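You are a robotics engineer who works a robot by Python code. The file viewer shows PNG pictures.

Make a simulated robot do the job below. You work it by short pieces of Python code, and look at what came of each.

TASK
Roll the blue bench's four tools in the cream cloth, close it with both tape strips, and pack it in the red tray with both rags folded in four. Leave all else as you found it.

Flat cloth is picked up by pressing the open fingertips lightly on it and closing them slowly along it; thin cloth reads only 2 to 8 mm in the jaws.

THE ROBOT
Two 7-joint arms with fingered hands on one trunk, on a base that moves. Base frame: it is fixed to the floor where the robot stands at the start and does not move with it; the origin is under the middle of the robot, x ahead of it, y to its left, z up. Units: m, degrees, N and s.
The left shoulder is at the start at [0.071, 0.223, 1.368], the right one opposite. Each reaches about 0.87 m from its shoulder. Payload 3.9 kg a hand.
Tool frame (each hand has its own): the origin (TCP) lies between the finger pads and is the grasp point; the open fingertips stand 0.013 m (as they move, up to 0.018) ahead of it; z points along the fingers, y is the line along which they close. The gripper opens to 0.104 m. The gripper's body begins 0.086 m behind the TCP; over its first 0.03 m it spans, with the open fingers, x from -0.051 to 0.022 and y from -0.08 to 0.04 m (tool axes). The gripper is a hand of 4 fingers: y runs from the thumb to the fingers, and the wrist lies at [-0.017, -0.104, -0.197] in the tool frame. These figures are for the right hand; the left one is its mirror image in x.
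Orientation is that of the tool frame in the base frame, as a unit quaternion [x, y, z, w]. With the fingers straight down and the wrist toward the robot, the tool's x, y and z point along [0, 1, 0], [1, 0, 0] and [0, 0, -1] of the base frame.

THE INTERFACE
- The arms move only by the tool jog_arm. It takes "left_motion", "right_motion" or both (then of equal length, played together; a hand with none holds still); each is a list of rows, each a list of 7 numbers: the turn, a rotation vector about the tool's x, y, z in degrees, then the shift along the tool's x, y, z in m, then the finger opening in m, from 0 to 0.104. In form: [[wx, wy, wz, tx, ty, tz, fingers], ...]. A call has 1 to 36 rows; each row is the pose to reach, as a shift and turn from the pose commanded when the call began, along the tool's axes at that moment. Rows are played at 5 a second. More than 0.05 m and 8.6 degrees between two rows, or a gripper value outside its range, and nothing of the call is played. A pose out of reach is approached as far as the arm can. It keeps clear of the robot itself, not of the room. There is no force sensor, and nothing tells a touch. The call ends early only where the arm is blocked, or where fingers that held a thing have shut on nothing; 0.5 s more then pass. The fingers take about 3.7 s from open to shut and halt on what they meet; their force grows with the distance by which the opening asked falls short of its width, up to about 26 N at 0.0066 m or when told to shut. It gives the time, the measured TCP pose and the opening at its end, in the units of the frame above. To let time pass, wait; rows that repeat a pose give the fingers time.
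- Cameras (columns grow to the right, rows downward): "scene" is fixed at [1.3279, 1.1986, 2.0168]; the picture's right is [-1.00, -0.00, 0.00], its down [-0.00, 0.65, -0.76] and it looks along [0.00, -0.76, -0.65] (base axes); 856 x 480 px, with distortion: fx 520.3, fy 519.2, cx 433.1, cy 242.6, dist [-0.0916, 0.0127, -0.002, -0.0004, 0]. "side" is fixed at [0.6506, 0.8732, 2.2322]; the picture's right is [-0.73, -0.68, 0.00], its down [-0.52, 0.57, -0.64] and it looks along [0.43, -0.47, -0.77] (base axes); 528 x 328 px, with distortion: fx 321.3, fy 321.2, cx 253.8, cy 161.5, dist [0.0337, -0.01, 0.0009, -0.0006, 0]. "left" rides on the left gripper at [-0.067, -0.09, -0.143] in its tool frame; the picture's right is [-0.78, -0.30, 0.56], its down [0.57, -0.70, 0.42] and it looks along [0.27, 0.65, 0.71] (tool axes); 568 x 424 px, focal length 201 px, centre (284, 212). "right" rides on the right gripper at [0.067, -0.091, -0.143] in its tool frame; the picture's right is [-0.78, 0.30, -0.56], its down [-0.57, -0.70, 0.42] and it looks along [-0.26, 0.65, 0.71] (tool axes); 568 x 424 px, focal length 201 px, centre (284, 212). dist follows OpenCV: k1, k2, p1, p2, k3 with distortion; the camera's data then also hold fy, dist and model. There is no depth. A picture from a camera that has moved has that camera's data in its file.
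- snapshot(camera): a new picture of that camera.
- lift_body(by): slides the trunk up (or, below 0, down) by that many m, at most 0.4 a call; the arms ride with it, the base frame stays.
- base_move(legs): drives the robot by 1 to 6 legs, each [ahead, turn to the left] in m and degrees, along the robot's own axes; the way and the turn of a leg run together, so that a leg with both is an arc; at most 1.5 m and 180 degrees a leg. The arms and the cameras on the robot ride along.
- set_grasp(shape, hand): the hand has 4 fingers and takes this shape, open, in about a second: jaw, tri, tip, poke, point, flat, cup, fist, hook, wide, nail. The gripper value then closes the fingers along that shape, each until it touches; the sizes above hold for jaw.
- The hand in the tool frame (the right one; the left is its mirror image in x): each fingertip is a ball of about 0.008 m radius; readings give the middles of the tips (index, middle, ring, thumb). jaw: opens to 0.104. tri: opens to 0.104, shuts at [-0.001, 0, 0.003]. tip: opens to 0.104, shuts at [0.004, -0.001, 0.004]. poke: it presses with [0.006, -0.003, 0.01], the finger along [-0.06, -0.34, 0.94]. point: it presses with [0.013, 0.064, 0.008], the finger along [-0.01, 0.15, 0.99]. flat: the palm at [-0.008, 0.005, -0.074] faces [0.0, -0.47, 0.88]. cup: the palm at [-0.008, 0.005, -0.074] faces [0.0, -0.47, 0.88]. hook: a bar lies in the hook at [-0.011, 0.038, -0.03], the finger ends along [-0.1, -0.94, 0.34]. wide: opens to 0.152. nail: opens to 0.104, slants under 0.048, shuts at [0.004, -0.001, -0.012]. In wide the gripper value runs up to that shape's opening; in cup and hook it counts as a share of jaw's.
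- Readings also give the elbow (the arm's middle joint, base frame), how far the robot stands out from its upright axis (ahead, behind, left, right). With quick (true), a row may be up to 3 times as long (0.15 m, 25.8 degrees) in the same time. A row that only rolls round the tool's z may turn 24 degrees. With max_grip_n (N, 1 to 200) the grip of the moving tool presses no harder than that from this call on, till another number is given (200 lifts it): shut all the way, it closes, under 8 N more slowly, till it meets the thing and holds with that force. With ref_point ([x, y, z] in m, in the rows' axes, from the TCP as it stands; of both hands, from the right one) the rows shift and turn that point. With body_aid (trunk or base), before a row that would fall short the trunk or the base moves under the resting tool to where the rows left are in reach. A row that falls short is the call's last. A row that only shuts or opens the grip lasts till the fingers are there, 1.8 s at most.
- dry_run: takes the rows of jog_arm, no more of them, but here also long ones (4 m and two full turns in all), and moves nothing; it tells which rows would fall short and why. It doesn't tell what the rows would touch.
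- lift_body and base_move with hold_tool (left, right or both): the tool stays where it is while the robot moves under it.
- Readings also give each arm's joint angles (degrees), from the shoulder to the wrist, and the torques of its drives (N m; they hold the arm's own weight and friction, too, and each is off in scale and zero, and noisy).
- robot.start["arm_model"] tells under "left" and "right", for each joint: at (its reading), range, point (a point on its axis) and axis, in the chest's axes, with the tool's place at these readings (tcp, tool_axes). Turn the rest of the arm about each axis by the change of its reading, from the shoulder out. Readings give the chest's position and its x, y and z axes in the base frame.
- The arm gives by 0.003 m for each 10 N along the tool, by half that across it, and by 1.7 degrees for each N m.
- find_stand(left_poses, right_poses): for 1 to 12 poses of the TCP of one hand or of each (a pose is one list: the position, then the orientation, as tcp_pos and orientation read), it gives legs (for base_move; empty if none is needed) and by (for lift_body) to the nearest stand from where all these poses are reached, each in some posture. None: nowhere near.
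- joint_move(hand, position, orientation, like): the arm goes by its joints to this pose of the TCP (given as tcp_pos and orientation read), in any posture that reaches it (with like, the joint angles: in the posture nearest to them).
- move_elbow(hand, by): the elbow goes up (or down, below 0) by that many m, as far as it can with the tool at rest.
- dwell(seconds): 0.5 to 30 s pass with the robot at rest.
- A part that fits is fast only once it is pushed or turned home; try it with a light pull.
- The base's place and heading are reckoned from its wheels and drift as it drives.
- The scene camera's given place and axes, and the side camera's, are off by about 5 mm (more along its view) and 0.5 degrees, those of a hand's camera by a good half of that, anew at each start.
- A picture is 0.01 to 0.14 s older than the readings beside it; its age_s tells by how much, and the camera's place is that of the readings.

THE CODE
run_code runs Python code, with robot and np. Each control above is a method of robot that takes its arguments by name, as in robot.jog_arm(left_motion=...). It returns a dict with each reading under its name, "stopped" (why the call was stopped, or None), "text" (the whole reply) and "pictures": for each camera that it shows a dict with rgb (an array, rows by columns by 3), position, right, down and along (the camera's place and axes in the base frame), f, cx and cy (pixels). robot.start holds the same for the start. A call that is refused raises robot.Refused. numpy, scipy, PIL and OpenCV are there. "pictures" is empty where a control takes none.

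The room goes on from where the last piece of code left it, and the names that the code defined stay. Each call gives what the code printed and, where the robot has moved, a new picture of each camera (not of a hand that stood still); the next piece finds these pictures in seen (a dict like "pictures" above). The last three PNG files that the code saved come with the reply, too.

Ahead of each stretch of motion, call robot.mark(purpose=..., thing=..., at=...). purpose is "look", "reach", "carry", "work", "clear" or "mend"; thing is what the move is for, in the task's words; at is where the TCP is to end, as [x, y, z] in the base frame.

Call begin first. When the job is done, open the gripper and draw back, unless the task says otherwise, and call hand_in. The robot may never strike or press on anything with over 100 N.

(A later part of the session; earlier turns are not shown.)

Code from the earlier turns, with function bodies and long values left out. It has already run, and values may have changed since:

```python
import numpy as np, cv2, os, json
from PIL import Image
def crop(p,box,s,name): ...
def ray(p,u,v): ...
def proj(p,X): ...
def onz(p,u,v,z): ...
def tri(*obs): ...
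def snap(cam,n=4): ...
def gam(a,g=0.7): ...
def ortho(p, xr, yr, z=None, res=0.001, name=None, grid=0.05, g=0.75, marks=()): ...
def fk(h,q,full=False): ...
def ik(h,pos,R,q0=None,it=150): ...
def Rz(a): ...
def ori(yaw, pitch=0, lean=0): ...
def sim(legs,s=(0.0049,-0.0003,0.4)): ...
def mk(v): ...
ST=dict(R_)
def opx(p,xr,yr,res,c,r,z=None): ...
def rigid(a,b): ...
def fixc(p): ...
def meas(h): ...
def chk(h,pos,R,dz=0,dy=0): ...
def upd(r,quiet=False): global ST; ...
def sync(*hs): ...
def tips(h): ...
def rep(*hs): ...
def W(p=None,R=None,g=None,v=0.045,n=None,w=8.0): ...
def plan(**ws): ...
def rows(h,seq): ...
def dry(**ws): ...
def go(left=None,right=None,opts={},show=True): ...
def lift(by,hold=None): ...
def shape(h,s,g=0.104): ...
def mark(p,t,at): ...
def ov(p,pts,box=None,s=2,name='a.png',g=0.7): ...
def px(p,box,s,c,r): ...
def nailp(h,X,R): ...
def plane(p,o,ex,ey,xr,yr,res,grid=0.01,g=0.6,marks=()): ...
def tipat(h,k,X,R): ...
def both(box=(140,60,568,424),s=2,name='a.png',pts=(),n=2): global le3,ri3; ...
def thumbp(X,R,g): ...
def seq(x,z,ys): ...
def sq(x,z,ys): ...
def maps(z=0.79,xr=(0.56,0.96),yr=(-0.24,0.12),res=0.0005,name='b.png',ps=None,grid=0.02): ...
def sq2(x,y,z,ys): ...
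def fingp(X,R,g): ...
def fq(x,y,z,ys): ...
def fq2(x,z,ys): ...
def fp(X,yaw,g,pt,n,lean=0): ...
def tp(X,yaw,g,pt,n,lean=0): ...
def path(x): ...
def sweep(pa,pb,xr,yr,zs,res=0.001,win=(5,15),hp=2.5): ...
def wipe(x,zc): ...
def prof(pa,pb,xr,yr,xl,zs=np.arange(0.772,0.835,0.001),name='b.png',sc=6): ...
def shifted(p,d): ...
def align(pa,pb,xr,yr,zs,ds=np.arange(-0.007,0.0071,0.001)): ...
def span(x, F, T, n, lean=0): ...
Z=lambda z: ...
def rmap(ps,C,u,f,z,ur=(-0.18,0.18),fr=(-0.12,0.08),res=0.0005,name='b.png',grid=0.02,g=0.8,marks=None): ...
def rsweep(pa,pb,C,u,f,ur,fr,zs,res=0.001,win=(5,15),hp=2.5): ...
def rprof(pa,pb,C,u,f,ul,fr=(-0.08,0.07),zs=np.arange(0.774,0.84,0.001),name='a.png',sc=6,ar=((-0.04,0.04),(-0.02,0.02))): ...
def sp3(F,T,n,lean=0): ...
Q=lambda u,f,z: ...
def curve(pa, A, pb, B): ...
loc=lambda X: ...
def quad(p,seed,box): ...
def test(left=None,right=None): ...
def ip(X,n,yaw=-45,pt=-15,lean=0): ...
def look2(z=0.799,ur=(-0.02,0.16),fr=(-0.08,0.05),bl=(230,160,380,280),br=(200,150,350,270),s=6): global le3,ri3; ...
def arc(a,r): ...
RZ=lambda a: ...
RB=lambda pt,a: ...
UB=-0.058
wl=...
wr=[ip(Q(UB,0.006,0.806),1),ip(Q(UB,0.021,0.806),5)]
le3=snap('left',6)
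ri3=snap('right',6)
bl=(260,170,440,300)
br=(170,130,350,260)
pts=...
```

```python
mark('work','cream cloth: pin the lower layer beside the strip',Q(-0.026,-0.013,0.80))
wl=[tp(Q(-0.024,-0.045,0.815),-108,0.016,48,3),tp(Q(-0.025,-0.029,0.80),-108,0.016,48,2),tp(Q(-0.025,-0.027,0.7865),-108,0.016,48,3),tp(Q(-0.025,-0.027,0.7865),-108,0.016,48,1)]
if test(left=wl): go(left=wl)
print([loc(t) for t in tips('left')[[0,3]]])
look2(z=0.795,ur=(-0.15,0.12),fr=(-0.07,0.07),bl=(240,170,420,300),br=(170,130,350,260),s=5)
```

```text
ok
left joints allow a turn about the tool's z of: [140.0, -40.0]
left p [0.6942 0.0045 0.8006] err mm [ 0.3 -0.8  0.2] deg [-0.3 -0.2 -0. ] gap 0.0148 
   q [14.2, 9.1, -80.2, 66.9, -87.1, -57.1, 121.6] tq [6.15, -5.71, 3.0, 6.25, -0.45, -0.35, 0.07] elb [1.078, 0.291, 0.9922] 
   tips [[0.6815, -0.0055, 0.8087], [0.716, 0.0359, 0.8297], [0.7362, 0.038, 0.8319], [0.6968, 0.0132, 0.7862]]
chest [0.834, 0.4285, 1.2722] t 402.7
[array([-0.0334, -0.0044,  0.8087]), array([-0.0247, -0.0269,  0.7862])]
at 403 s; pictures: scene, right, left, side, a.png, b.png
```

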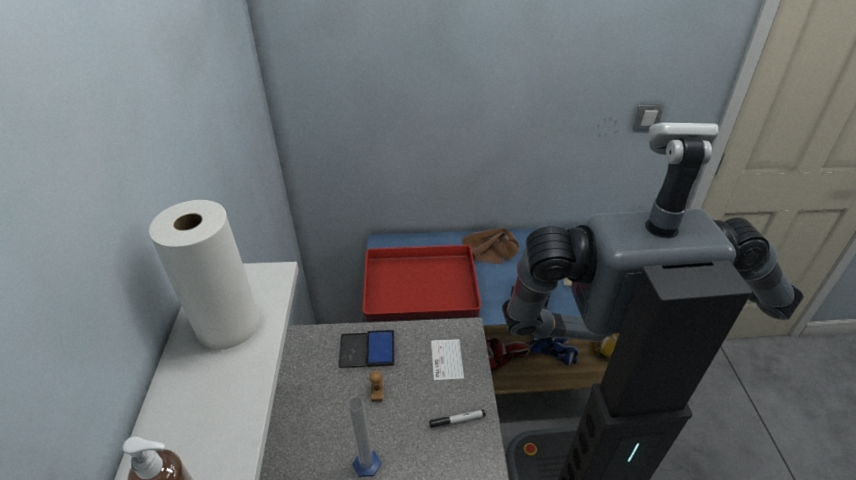

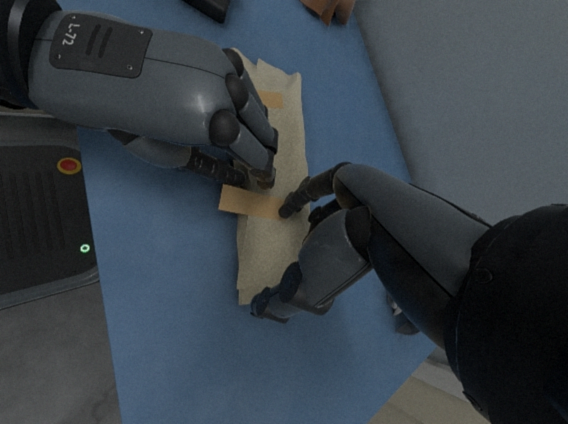

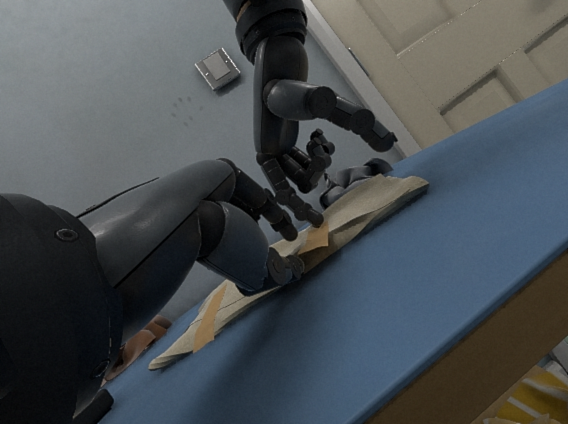

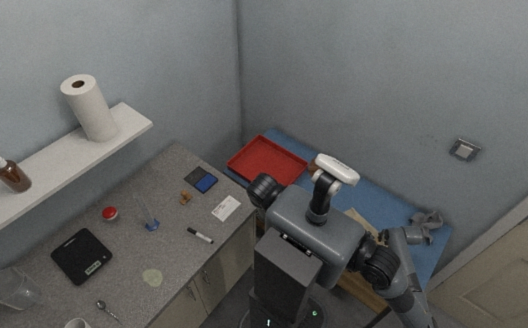

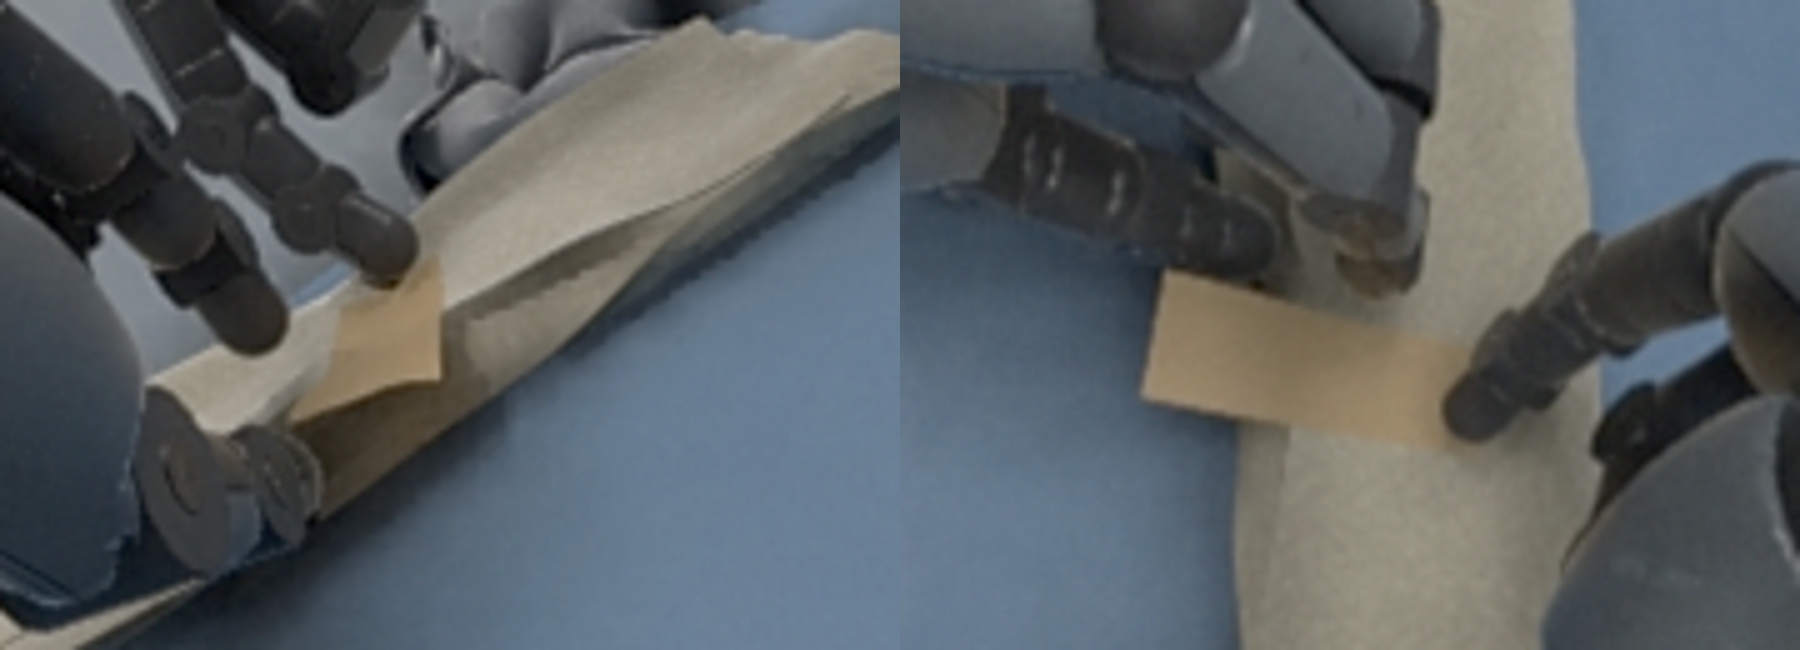

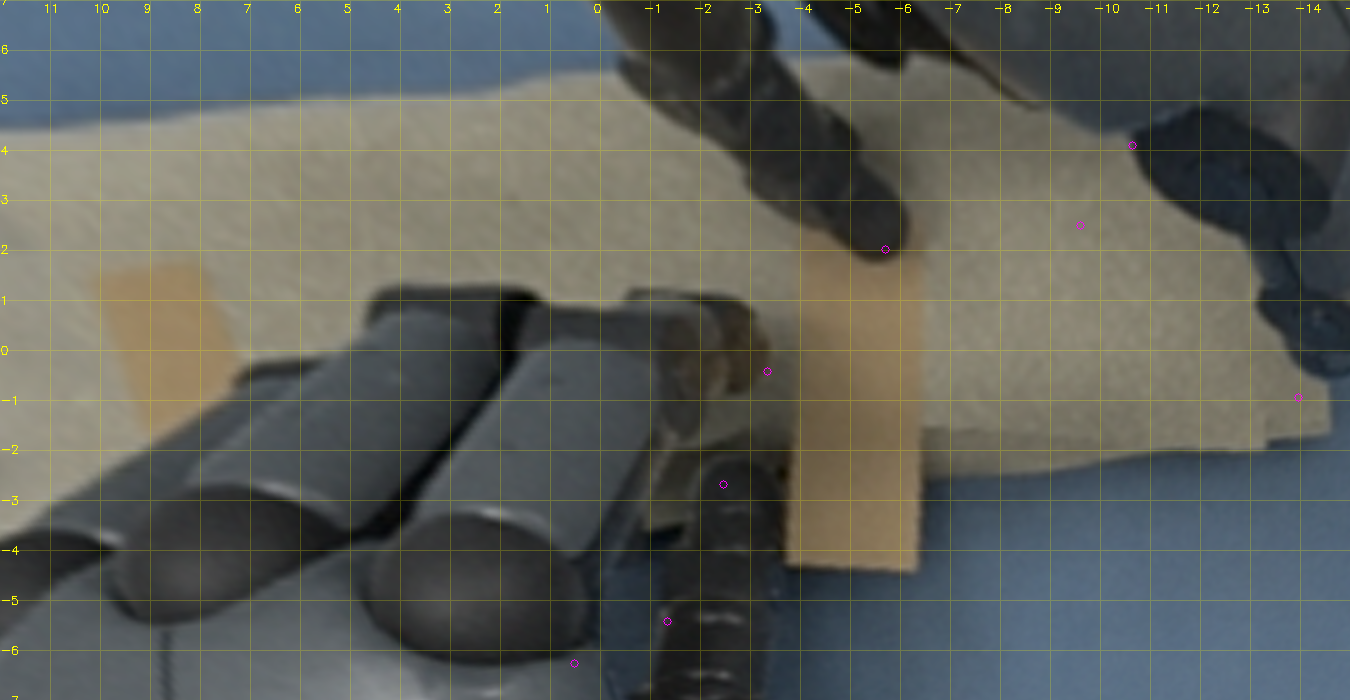

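```python
mark('work','second tape strip: draw its tail over the lower layer',Q(UB,0.033,0.804))
wl=[tp(Q(-0.025,-0.0265,0.784),-108,0.016,48,1),W(n=4)]
wr=[ip(Q(UB,0.021,0.804),1),ip(Q(UB,0.033,0.804),4)]
if test(left=wl,right=wr): go(left=wl,right=wr)
look2(z=0.795,ur=(-0.15,0.12),fr=(-0.07,0.07),bl=(240,170,420,300),br=(170,130,350,260),s=5)
```

```text
ok
left joints allow a turn about the tool's z of: [140.0, -30.0]|right joints allow a turn about the tool's z of: [140.0, -200.0]
left p [0.694  0.0049 0.7994] err mm [0.2 0.  1.5] deg [-0.3 -0.1 -0.1] gap 0.0137 
   q [14.3, 9.0, -80.2, 66.4, -87.2, -57.1, 122.0] tq [5.2, -4.26, 2.56, 5.45, -0.17, -0.24, 0.0] elb [1.0768, 0.2908, 0.9921] 
   tips [[0.6814, -0.0051, 0.8075], [0.7158, 0.0362, 0.8284], [0.7361, 0.0383, 0.8306], [0.6966, 0.0136, 0.785]]
right p [ 0.6106 -0.0102  0.8202] err mm [0.5 1.6 1.6] deg [-0.1 -0.1  0.3] gap 0.076 
   q [-3.7, 47.3, -25.5, 118.1, 42.1, -67.4, -6.9] tq [7.86, 6.45, 5.61, 4.93, -1.09, 0.29, 0.0] elb [0.4109, 0.329, 1.066] 
   tips [[0.6481, -0.0318, 0.8041], [0.6093, -0.0242, 0.8648], [0.5944, -0.0362, 0.8746], [0.5785, 0.0218, 0.8288]]
chest [0.8342, 0.429, 1.2724] t 404.4
at 404 s; pictures: scene, right, side, a.png, b.png
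```

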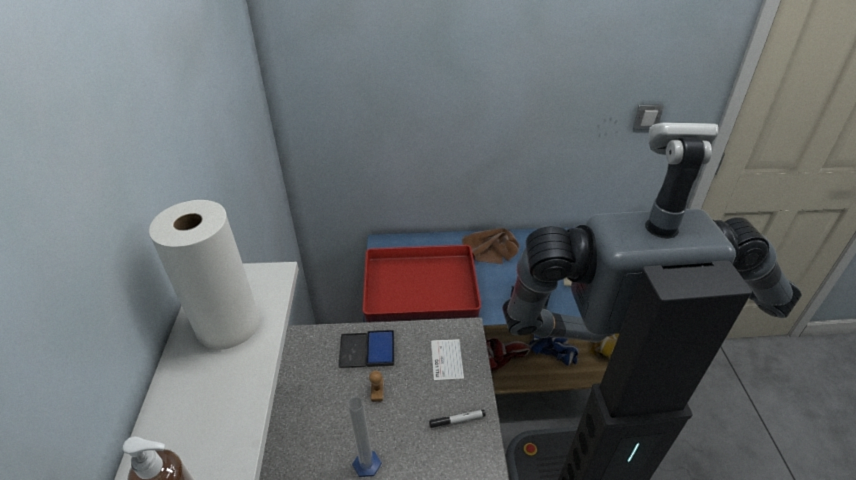

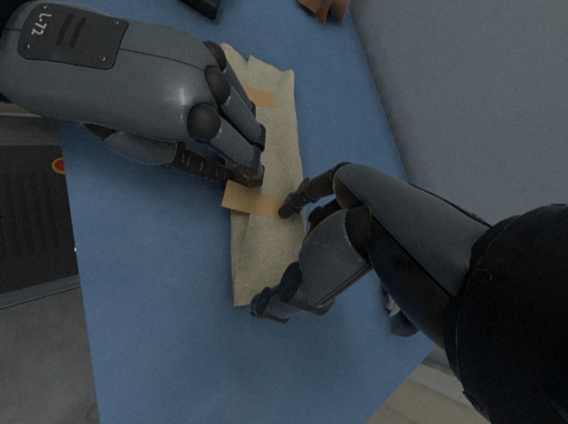

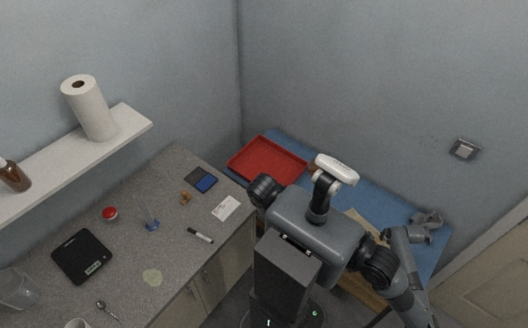

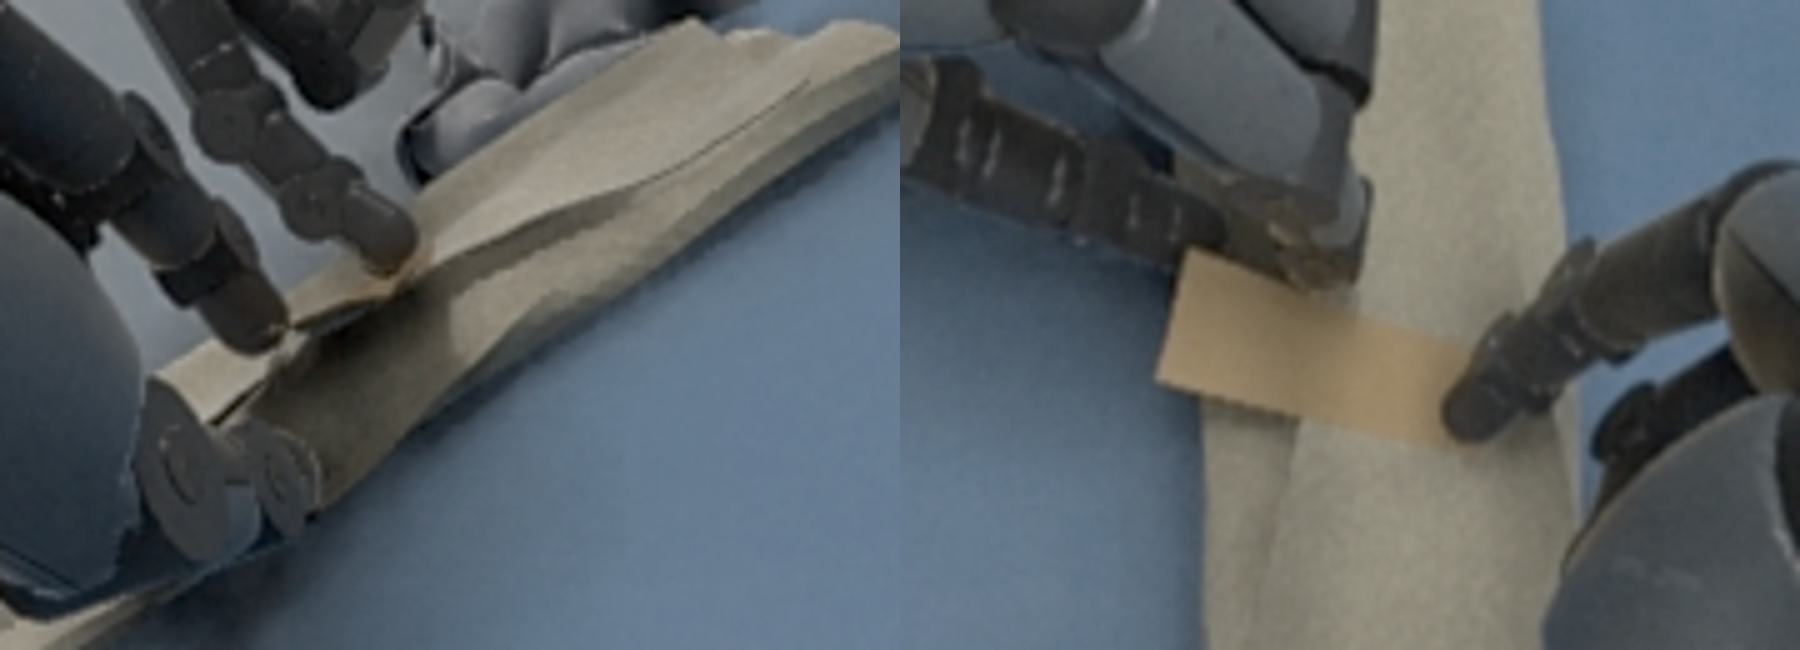

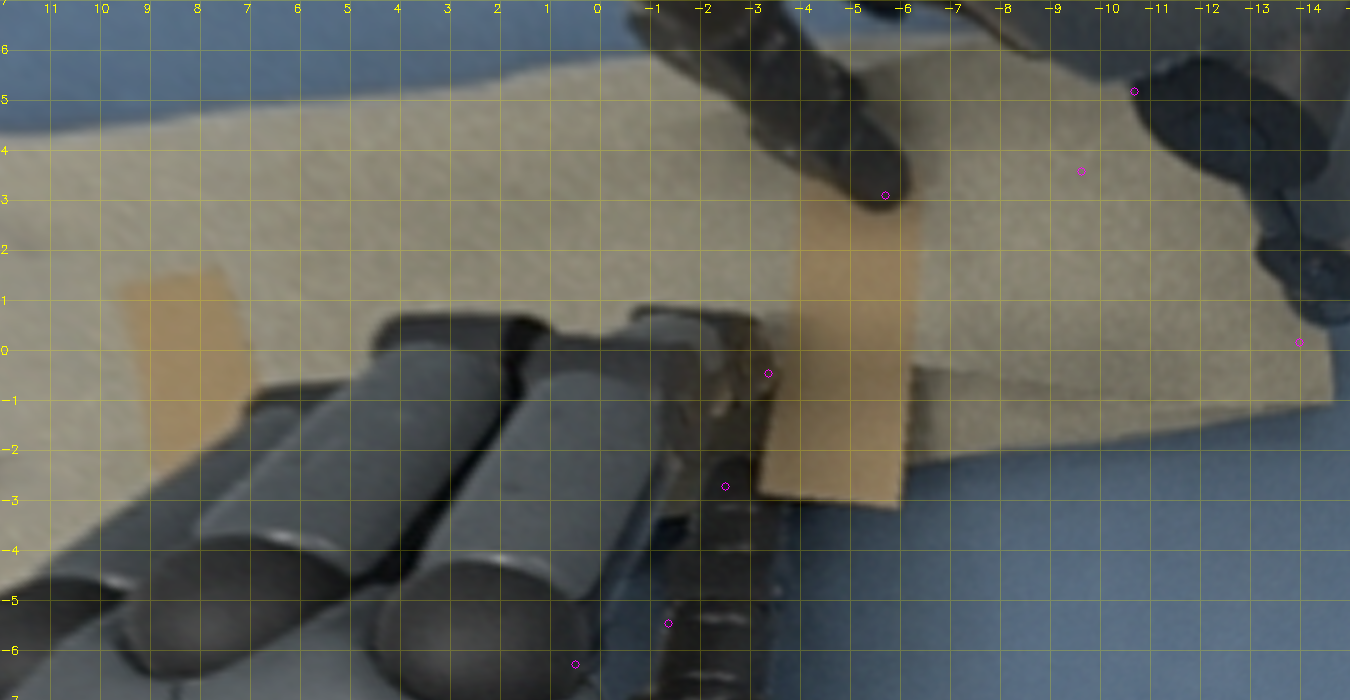

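```python
mark('work','second tape strip: press its tail onto the roll',Q(-0.05,0.0,0.803))
T=lambda u,f,z,n:tp(Q(u,f,z),-108,0.016,44,n)
wl=[T(-0.021,-0.028,0.80,1),T(-0.024,-0.024,0.823,1),T(-0.048,-0.013,0.823,2),T(-0.05,-0.011,0.803,2),T(-0.05,-0.011,0.793,2),T(-0.05,-0.011,0.793,1)]
if test(left=wl): go(left=wl)
print([loc(t) for t in tips('left')[[0,3]]])
look2(z=0.795,ur=(-0.15,0.12),fr=(-0.07,0.07),bl=(240,170,420,300),br=(170,130,350,260),s=5)
```

```text
ok
left joints allow a turn about the tool's z of: [140.0, -20.0]
left p [ 0.6648 -0.0026  0.808 ] err mm [-0.1  0.5  1.7] deg [-0.4  0.1 -0.1] gap 0.0144 
   q [14.1, 4.2, -78.0, 65.6, -82.4, -54.0, 115.1] tq [5.64, -6.19, 2.6, 6.04, -0.25, -0.04, 0.01] elb [1.053, 0.2908, 0.992] 
   tips [[0.652, -0.0131, 0.8152], [0.6861, 0.0268, 0.8394], [0.7063, 0.0287, 0.8421], [0.667, 0.0056, 0.7959]]
chest [0.8342, 0.429, 1.2724] t 406.6
[array([-0.0592,  0.012 ,  0.8152]), array([-0.0507, -0.0104,  0.7959])]
at 407 s; pictures: scene, left, side, a.png, b.png
```

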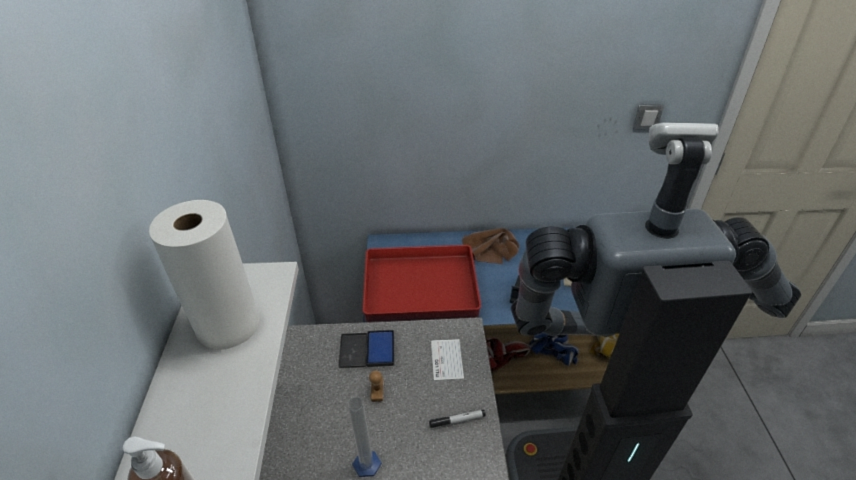

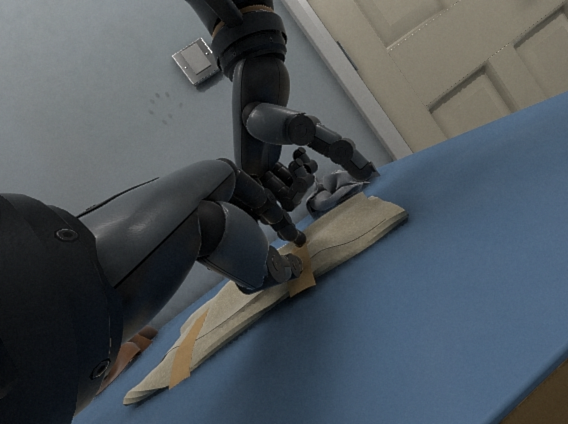

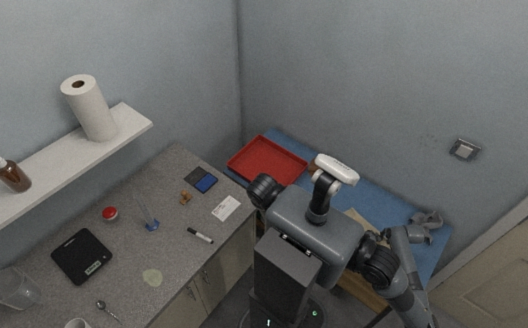

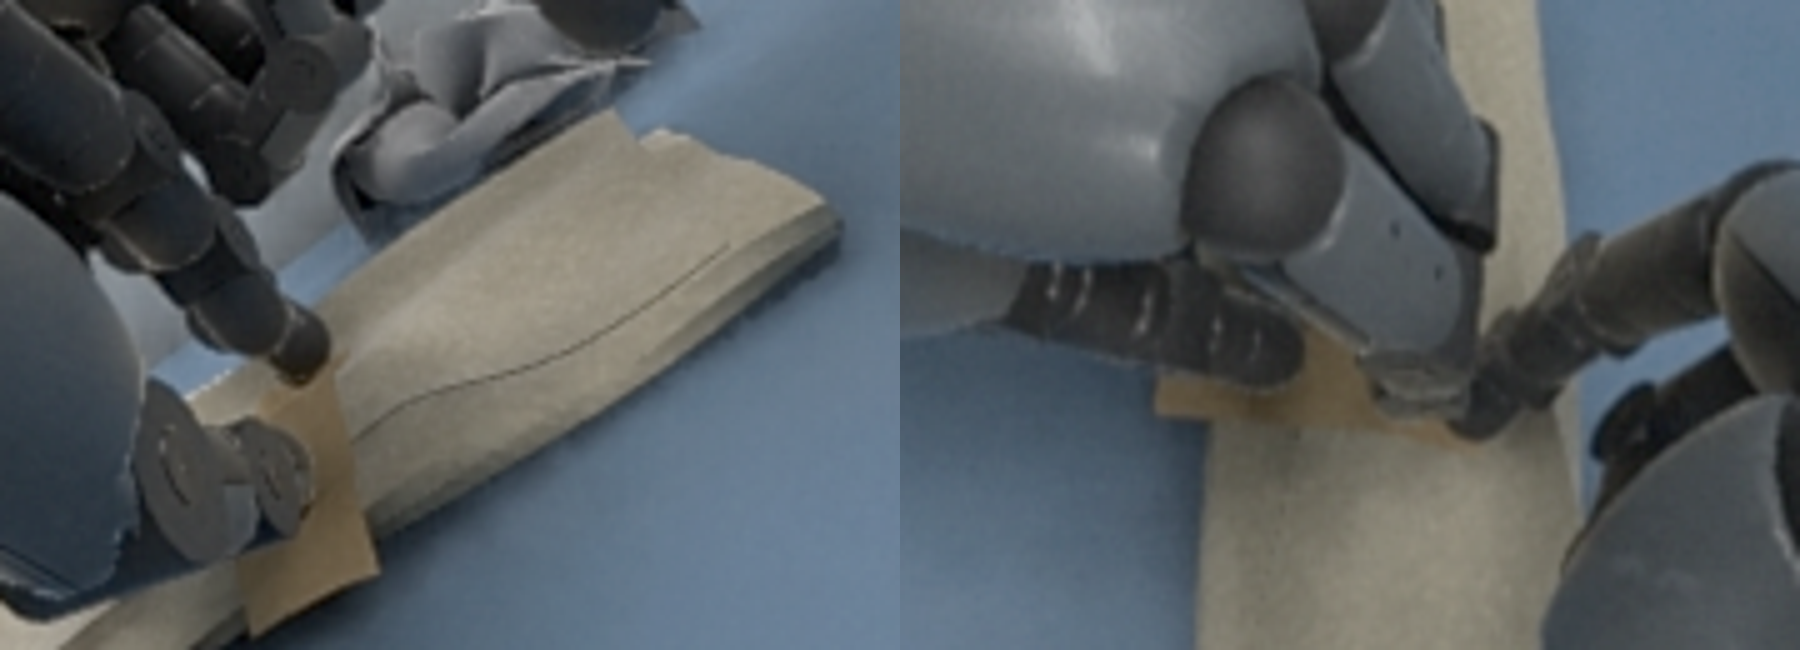

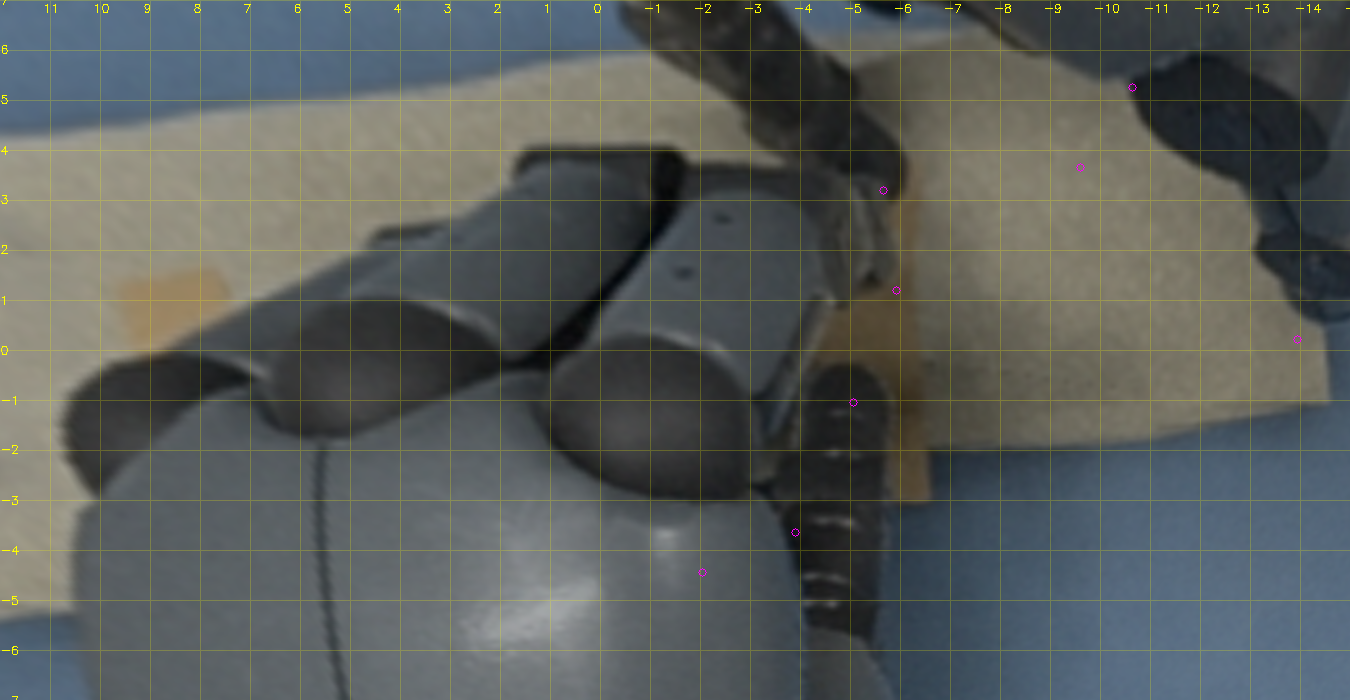

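```python
print({k:v for k,v in ST.items() if 'left' not in k and 'right' not in k and k not in('text','pictures')})
for dz in (0,-0.08,-0.15):
  for yw,pt in [(-90,0),(-70,15),(-50,15),(-50,30),(-30,15),(-30,30),(0,15),(0,30)]:
    print(dz,yw,pt,chk('right',[1.22,0.055,0.81],ori(yw,pt),dz=dz))
for yw,pt in [(-90,0),(-90,15),(-60,15)]: print(chk('left',[1.455,0.055,0.81],ori(yw,pt),dz=-0.08))
```

```text
{'stopped': None, 'clock': 406.6, 'robot x, y, heading': [0.8324, 0.4297, -87.1], 'stands out': [0.5, 0.24, 0.29, 0.51], 'chest position': [0.8342, 0.429, 1.2724], 'chest axes': [[0.0495, -0.9988, 0.0006], [0.9988, 0.0495, -0.0002], [0.0002, 0.0006, 1.0]]}
0 -90 0 (array([ 52., -14., -93.,  59.,  17., -88., 110.]), 0.177, array([0.77, 0.12, 1.15]))
0 -70 15 (array([  67.,  -19., -117.,   58.,   17.,  -67.,  118.]), 0.048, array([0.77, 0.19, 1.07]))
0 -50 15 (array([  59.,  -16., -109.,   57.,    2.,  -50.,  101.]), 0.031, array([0.75, 0.18, 1.08]))
0 -50 30 (array([  42.,  -16., -101.,   50.,  -35.,  -47.,  109.]), 0.017, array([0.75, 0.19, 1.06]))
0 -30 15 (array([ 34., -20., -78.,  50.,  -8., -31.,  48.]), 0.0, array([0.76, 0.22, 1.05]))
0 -30 30 (array([ 19., -20., -62.,  43., -72.,  -9.,  83.]), 0.0, array([0.75, 0.26, 1.03]))
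0 0 15 (array([ 45., -18., -71.,  50.,  56., -29., -24.]), 0.0, array([0.76, 0.18, 1.08]))
0 0 30 (array([ 39., -14., -66.,  53.,  80., -21., -55.]), 0.0, array([0.74, 0.19, 1.06]))
-0.08 -90 0 (array([ 70., -13., -91.,  68.,  34., -93., 118.]), 0.149, array([0.79, 0.1 , 1.16]))
-0.08 -70 15 (array([  78.,  -18., -109.,   68.,   26.,  -75.,  115.]), 0.063, array([0.77, 0.16, 1.03]))
-0.08 -50 15 (array([ 52., -17., -90.,  64.,  -2., -59.,  80.]), 0.0, array([0.76, 0.16, 1.01]))
-0.08 -50 30 (array([ 22., -20., -76.,  59., -49., -44.,  77.]), 0.0, array([0.75, 0.26, 0.95]))
-0.08 -30 15 (array([ 33., -17., -72.,  68.,  -2., -45.,  36.]), 0.0, array([0.75, 0.21, 0.97]))
-0.08 -30 30 (array([ 18., -16., -68.,  67., -27., -26.,  41.]), 0.0, array([0.73, 0.27, 0.94]))
-0.08 0 15 (array([ 40., -16., -61.,  66.,  42., -44., -18.]), 0.0, array([0.75, 0.19, 0.99]))
-0.08 0 30 (array([ 34., -11., -62.,  71.,  54., -30., -31.]), 0.0, array([0.72, 0.19, 0.96]))
-0.15 -90 0 (array([ 89., -20., -89.,  63.,  49., -88., 117.]), 0.062, array([0.84, 0.14, 1.16]))
-0.15 -70 15 (array([  89.,  -16., -100.,   76.,   31.,  -76.,  113.]), 0.017, array([0.81, 0.11, 1.08]))
-0.15 -50 15 (array([ 42., -20., -76.,  72.,  -9., -67.,  62.]), 0.0, array([0.77, 0.19, 0.92]))
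-0.15 -50 30 (array([ 26., -19., -76.,  71., -38., -53.,  67.]), 0.0, array([0.75, 0.24, 0.88]))
-0.15 -30 15 (array([ 31., -20., -66.,  76.,  -1., -56.,  28.]), 0.0, array([0.76, 0.22, 0.9 ]))
-0.15 -30 30 (array([ 14., -19., -65.,  79., -17., -37.,  24.]), 0.0, array([0.74, 0.28, 0.87]))
-0.15 0 15 (array([ 43., -15., -59.,  75.,  40., -53., -12.]), 0.0, array([0.75, 0.17, 0.93]))
-0.15 0 30 (array([ 35., -10., -59.,  81.,  46., -39., -21.]), 0.0, array([0.71, 0.19, 0.9 ]))
(array([-32.,  76.,   5.,  76., -61.,  34., 128.]), 0.0, array([1.34, 0.45, 1.14]))
(array([-30.,  52.,  21.,  77., -69.,  38., 113.]), 0.0, array([1.28, 0.48, 1.04]))
(array([-44., 104., -16.,  94., -51., -21., 169.]), 0.0, array([1.34, 0.4 , 1.25]))
at 407 s; pictures: none, as the robot has not moved
```

```python
pics={k:v for k,v in globals().items() if isinstance(v,dict) and 'rgb' in v}
print(list(pics))
ims=[]
for k,v in pics.items():
    im=np.array(Image.fromarray(gam(v['rgb'],0.7)).resize((426,318)));cv2.putText(im,k,(5,20),0,0.7,(255,255,0),2);ims.append(im)
while len(ims)%4: ims.append(np.zeros_like(ims[0]))
Image.fromarray(np.vstack([np.hstack(ims[i:i+4]) for i in range(0,len(ims),4)])).save('a.png')
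s0=robot.start['pictures']['scene']['rgb'];Image.fromarray(gam(s0,0.7)[210:330,440:720]).resize((1680,720),Image.BICUBIC).save('b.png')
import os;print(os.listdir('.'))
```

```text
['sc', 'ri', 'le', 'si', 'le2', 'ri2', 'le3', 'ri3', 'la', 'ra', 'LT1', 'RT1', 'LT2', 'LT3', 'LT4', 'LT5']
['now.json', '.link', '.new', 'a.png', '.mark', 'c.png', '.shown', 'printed.txt', 'pics', 'b.png']
at 407 s; pictures: a.png, b.png
```

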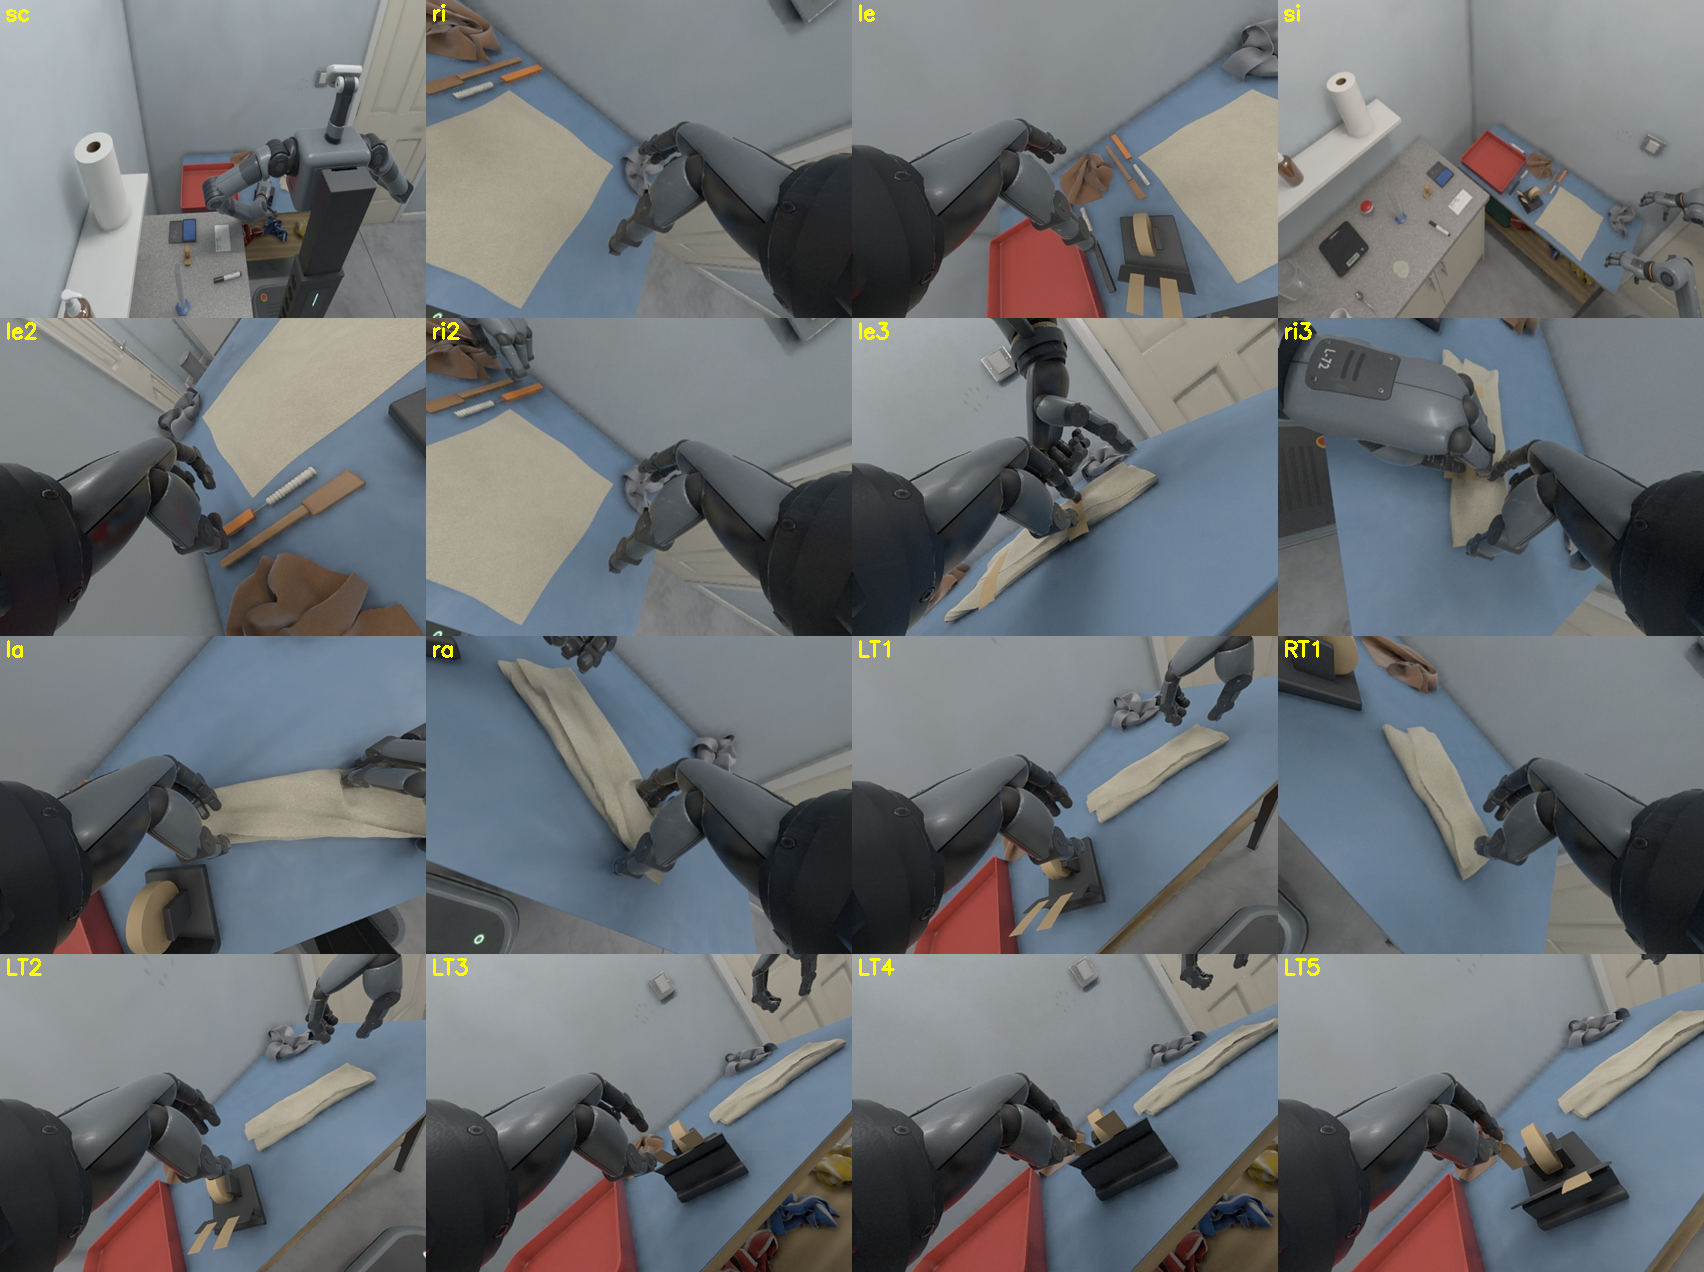

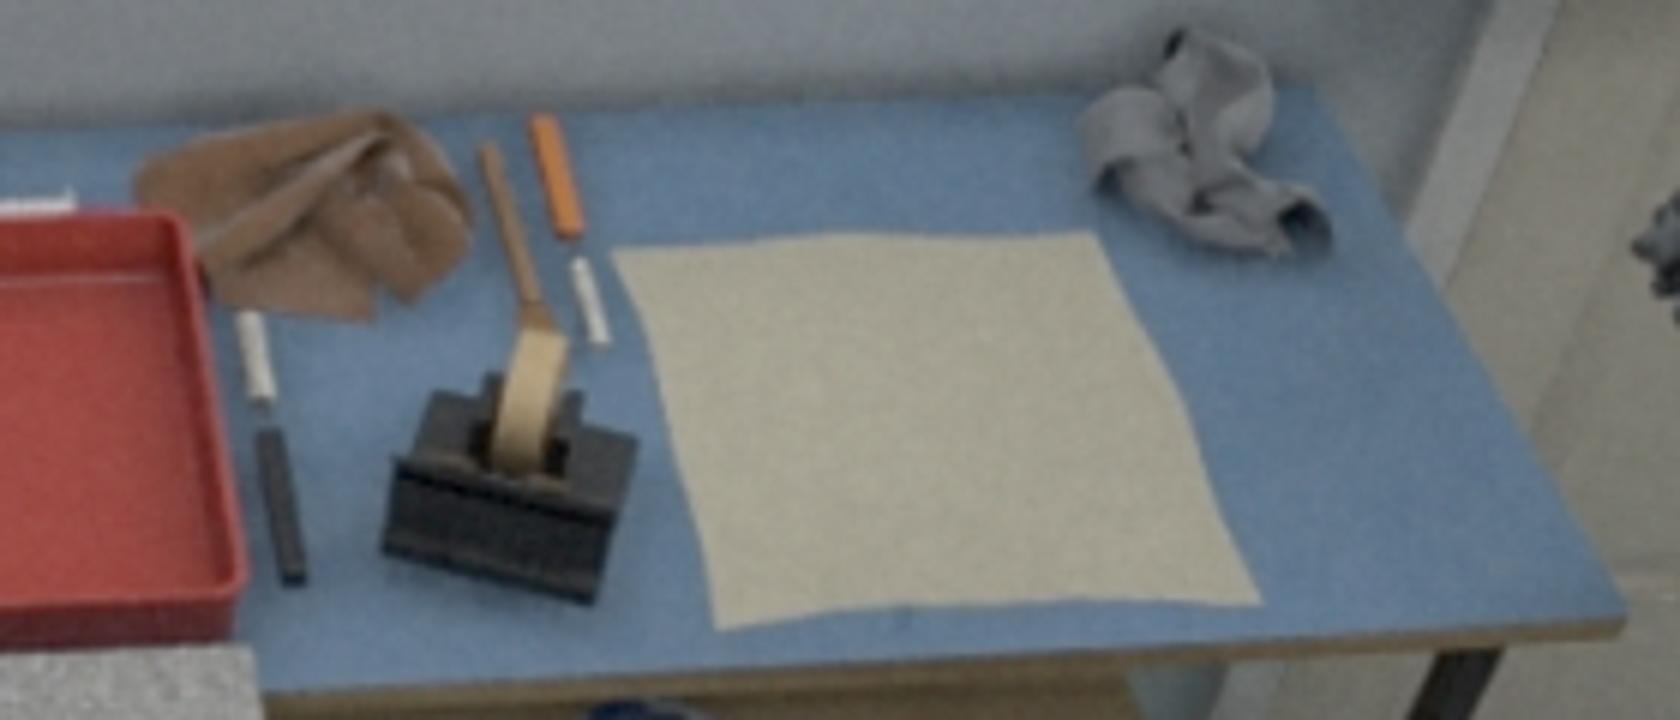

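```python
wl=[T(-0.05,-0.012,0.801,1),T(-0.05,-0.018,0.80,1),T(-0.05,-0.017,0.7895,2),T(-0.05,-0.017,0.7895,1),T(-0.048,-0.022,0.81,2)]
if test(left=wl): go(left=wl,show=False)
mark('work','second tape strip: press its middle',Q(UB,0.004,0.80))
wl=[W(Q(-0.02,-0.04,0.84),ori(-108,42),0.03,n=2),W(Q(0.02,-0.05,0.86),ori(-108,35),0.06,n=2),W(Q(0.05,-0.05,0.875),ori(-108,28),0.09,n=2),W(n=2),W(n=1)]
UB=-0.054
wr=[ip(Q(-0.057,0.031,0.816),2),ip(Q(UB,0.018,0.817),2),ip(Q(UB,0.018,0.806),2),ip(Q(UB,0.018,0.80),2),ip(Q(UB,0.018,0.80),1)]
if test(left=wl,right=wr): go(left=wl,right=wr)
print(loc(tips('right')[0]))
wr=[ip(Q(UB,0.017,0.812),1),ip(Q(UB,0.005,0.812),1),ip(Q(UB,0.005,0.798),2),ip(Q(UB,0.005,0.798),1)]
if test(right=wr): go(right=wr)
print(loc(tips('right')[0]))
look2(z=0.795,ur=(-0.15,0.15),fr=(-0.07,0.07),bl=(240,170,480,350),br=(170,60,410,240),s=3.7)
```

```text
ok
left joints allow a turn about the tool's z of: [140.0, -30.0]
ok
left joints allow a turn about the tool's z of: [150.0, -60.0]|right joints allow a turn about the tool's z of: [80.0, -190.0]
left p [0.7753 0.0125 0.8756] err mm [0.3 0.4 0.6] deg [-0.4 -0.   0. ] gap 0.0914 
   q [5.2, 24.4, -70.3, 107.0, -49.6, -53.3, 76.2] tq [4.62, -2.5, 2.87, 7.91, -1.18, 0.19, 0.04] elb [1.1551, 0.336, 1.0002] 
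   tips [[0.7505, -0.0299, 0.8962], [0.7933, 0.0324, 0.9154], [0.8132, 0.0334, 0.9203], [0.7896, 0.0571, 0.8474]]
right p [0.6199 0.0008 0.8186] err mm [ 1.3 -0.4  4. ] deg [-0.6 -0.4  0.3] gap 0.0742 
   q [-5.5, 47.0, -26.5, 119.9, 39.8, -66.6, -5.7] tq [4.05, 5.91, 3.73, 3.45, -0.67, -0.11, -0.1] elb [0.412, 0.337, 1.0649] 
   tips [[0.6563, -0.0198, 0.8044], [0.6183, -0.0128, 0.8633], [0.6034, -0.0247, 0.8731], [0.5878, 0.0329, 0.8267]]
chest [0.8343, 0.4295, 1.2731] t 410.9
[-0.053   0.017   0.8044]
ok
right joints allow a turn about the tool's z of: [80.0, -180.0]
right p [0.6227 0.0139 0.8141] err mm [0.1 0.3 1.5] deg [-0.3 -0.   0.2] gap 0.0749 
   q [-7.2, 47.0, -27.2, 121.3, 37.9, -66.4, -4.6] tq [5.43, 5.26, 5.17, 4.98, -0.78, 0.24, -0.04] elb [0.412, 0.3462, 1.065] 
   tips [[0.66, -0.0073, 0.7996], [0.6214, 0.0, 0.8587], [0.6065, -0.0119, 0.8686], [0.5907, 0.046, 0.8226]]
chest [0.8343, 0.4292, 1.2731] t 412.2
[-0.0534  0.0039  0.7996]
at 413 s; pictures: scene, right, left, side, a.png, b.png
```

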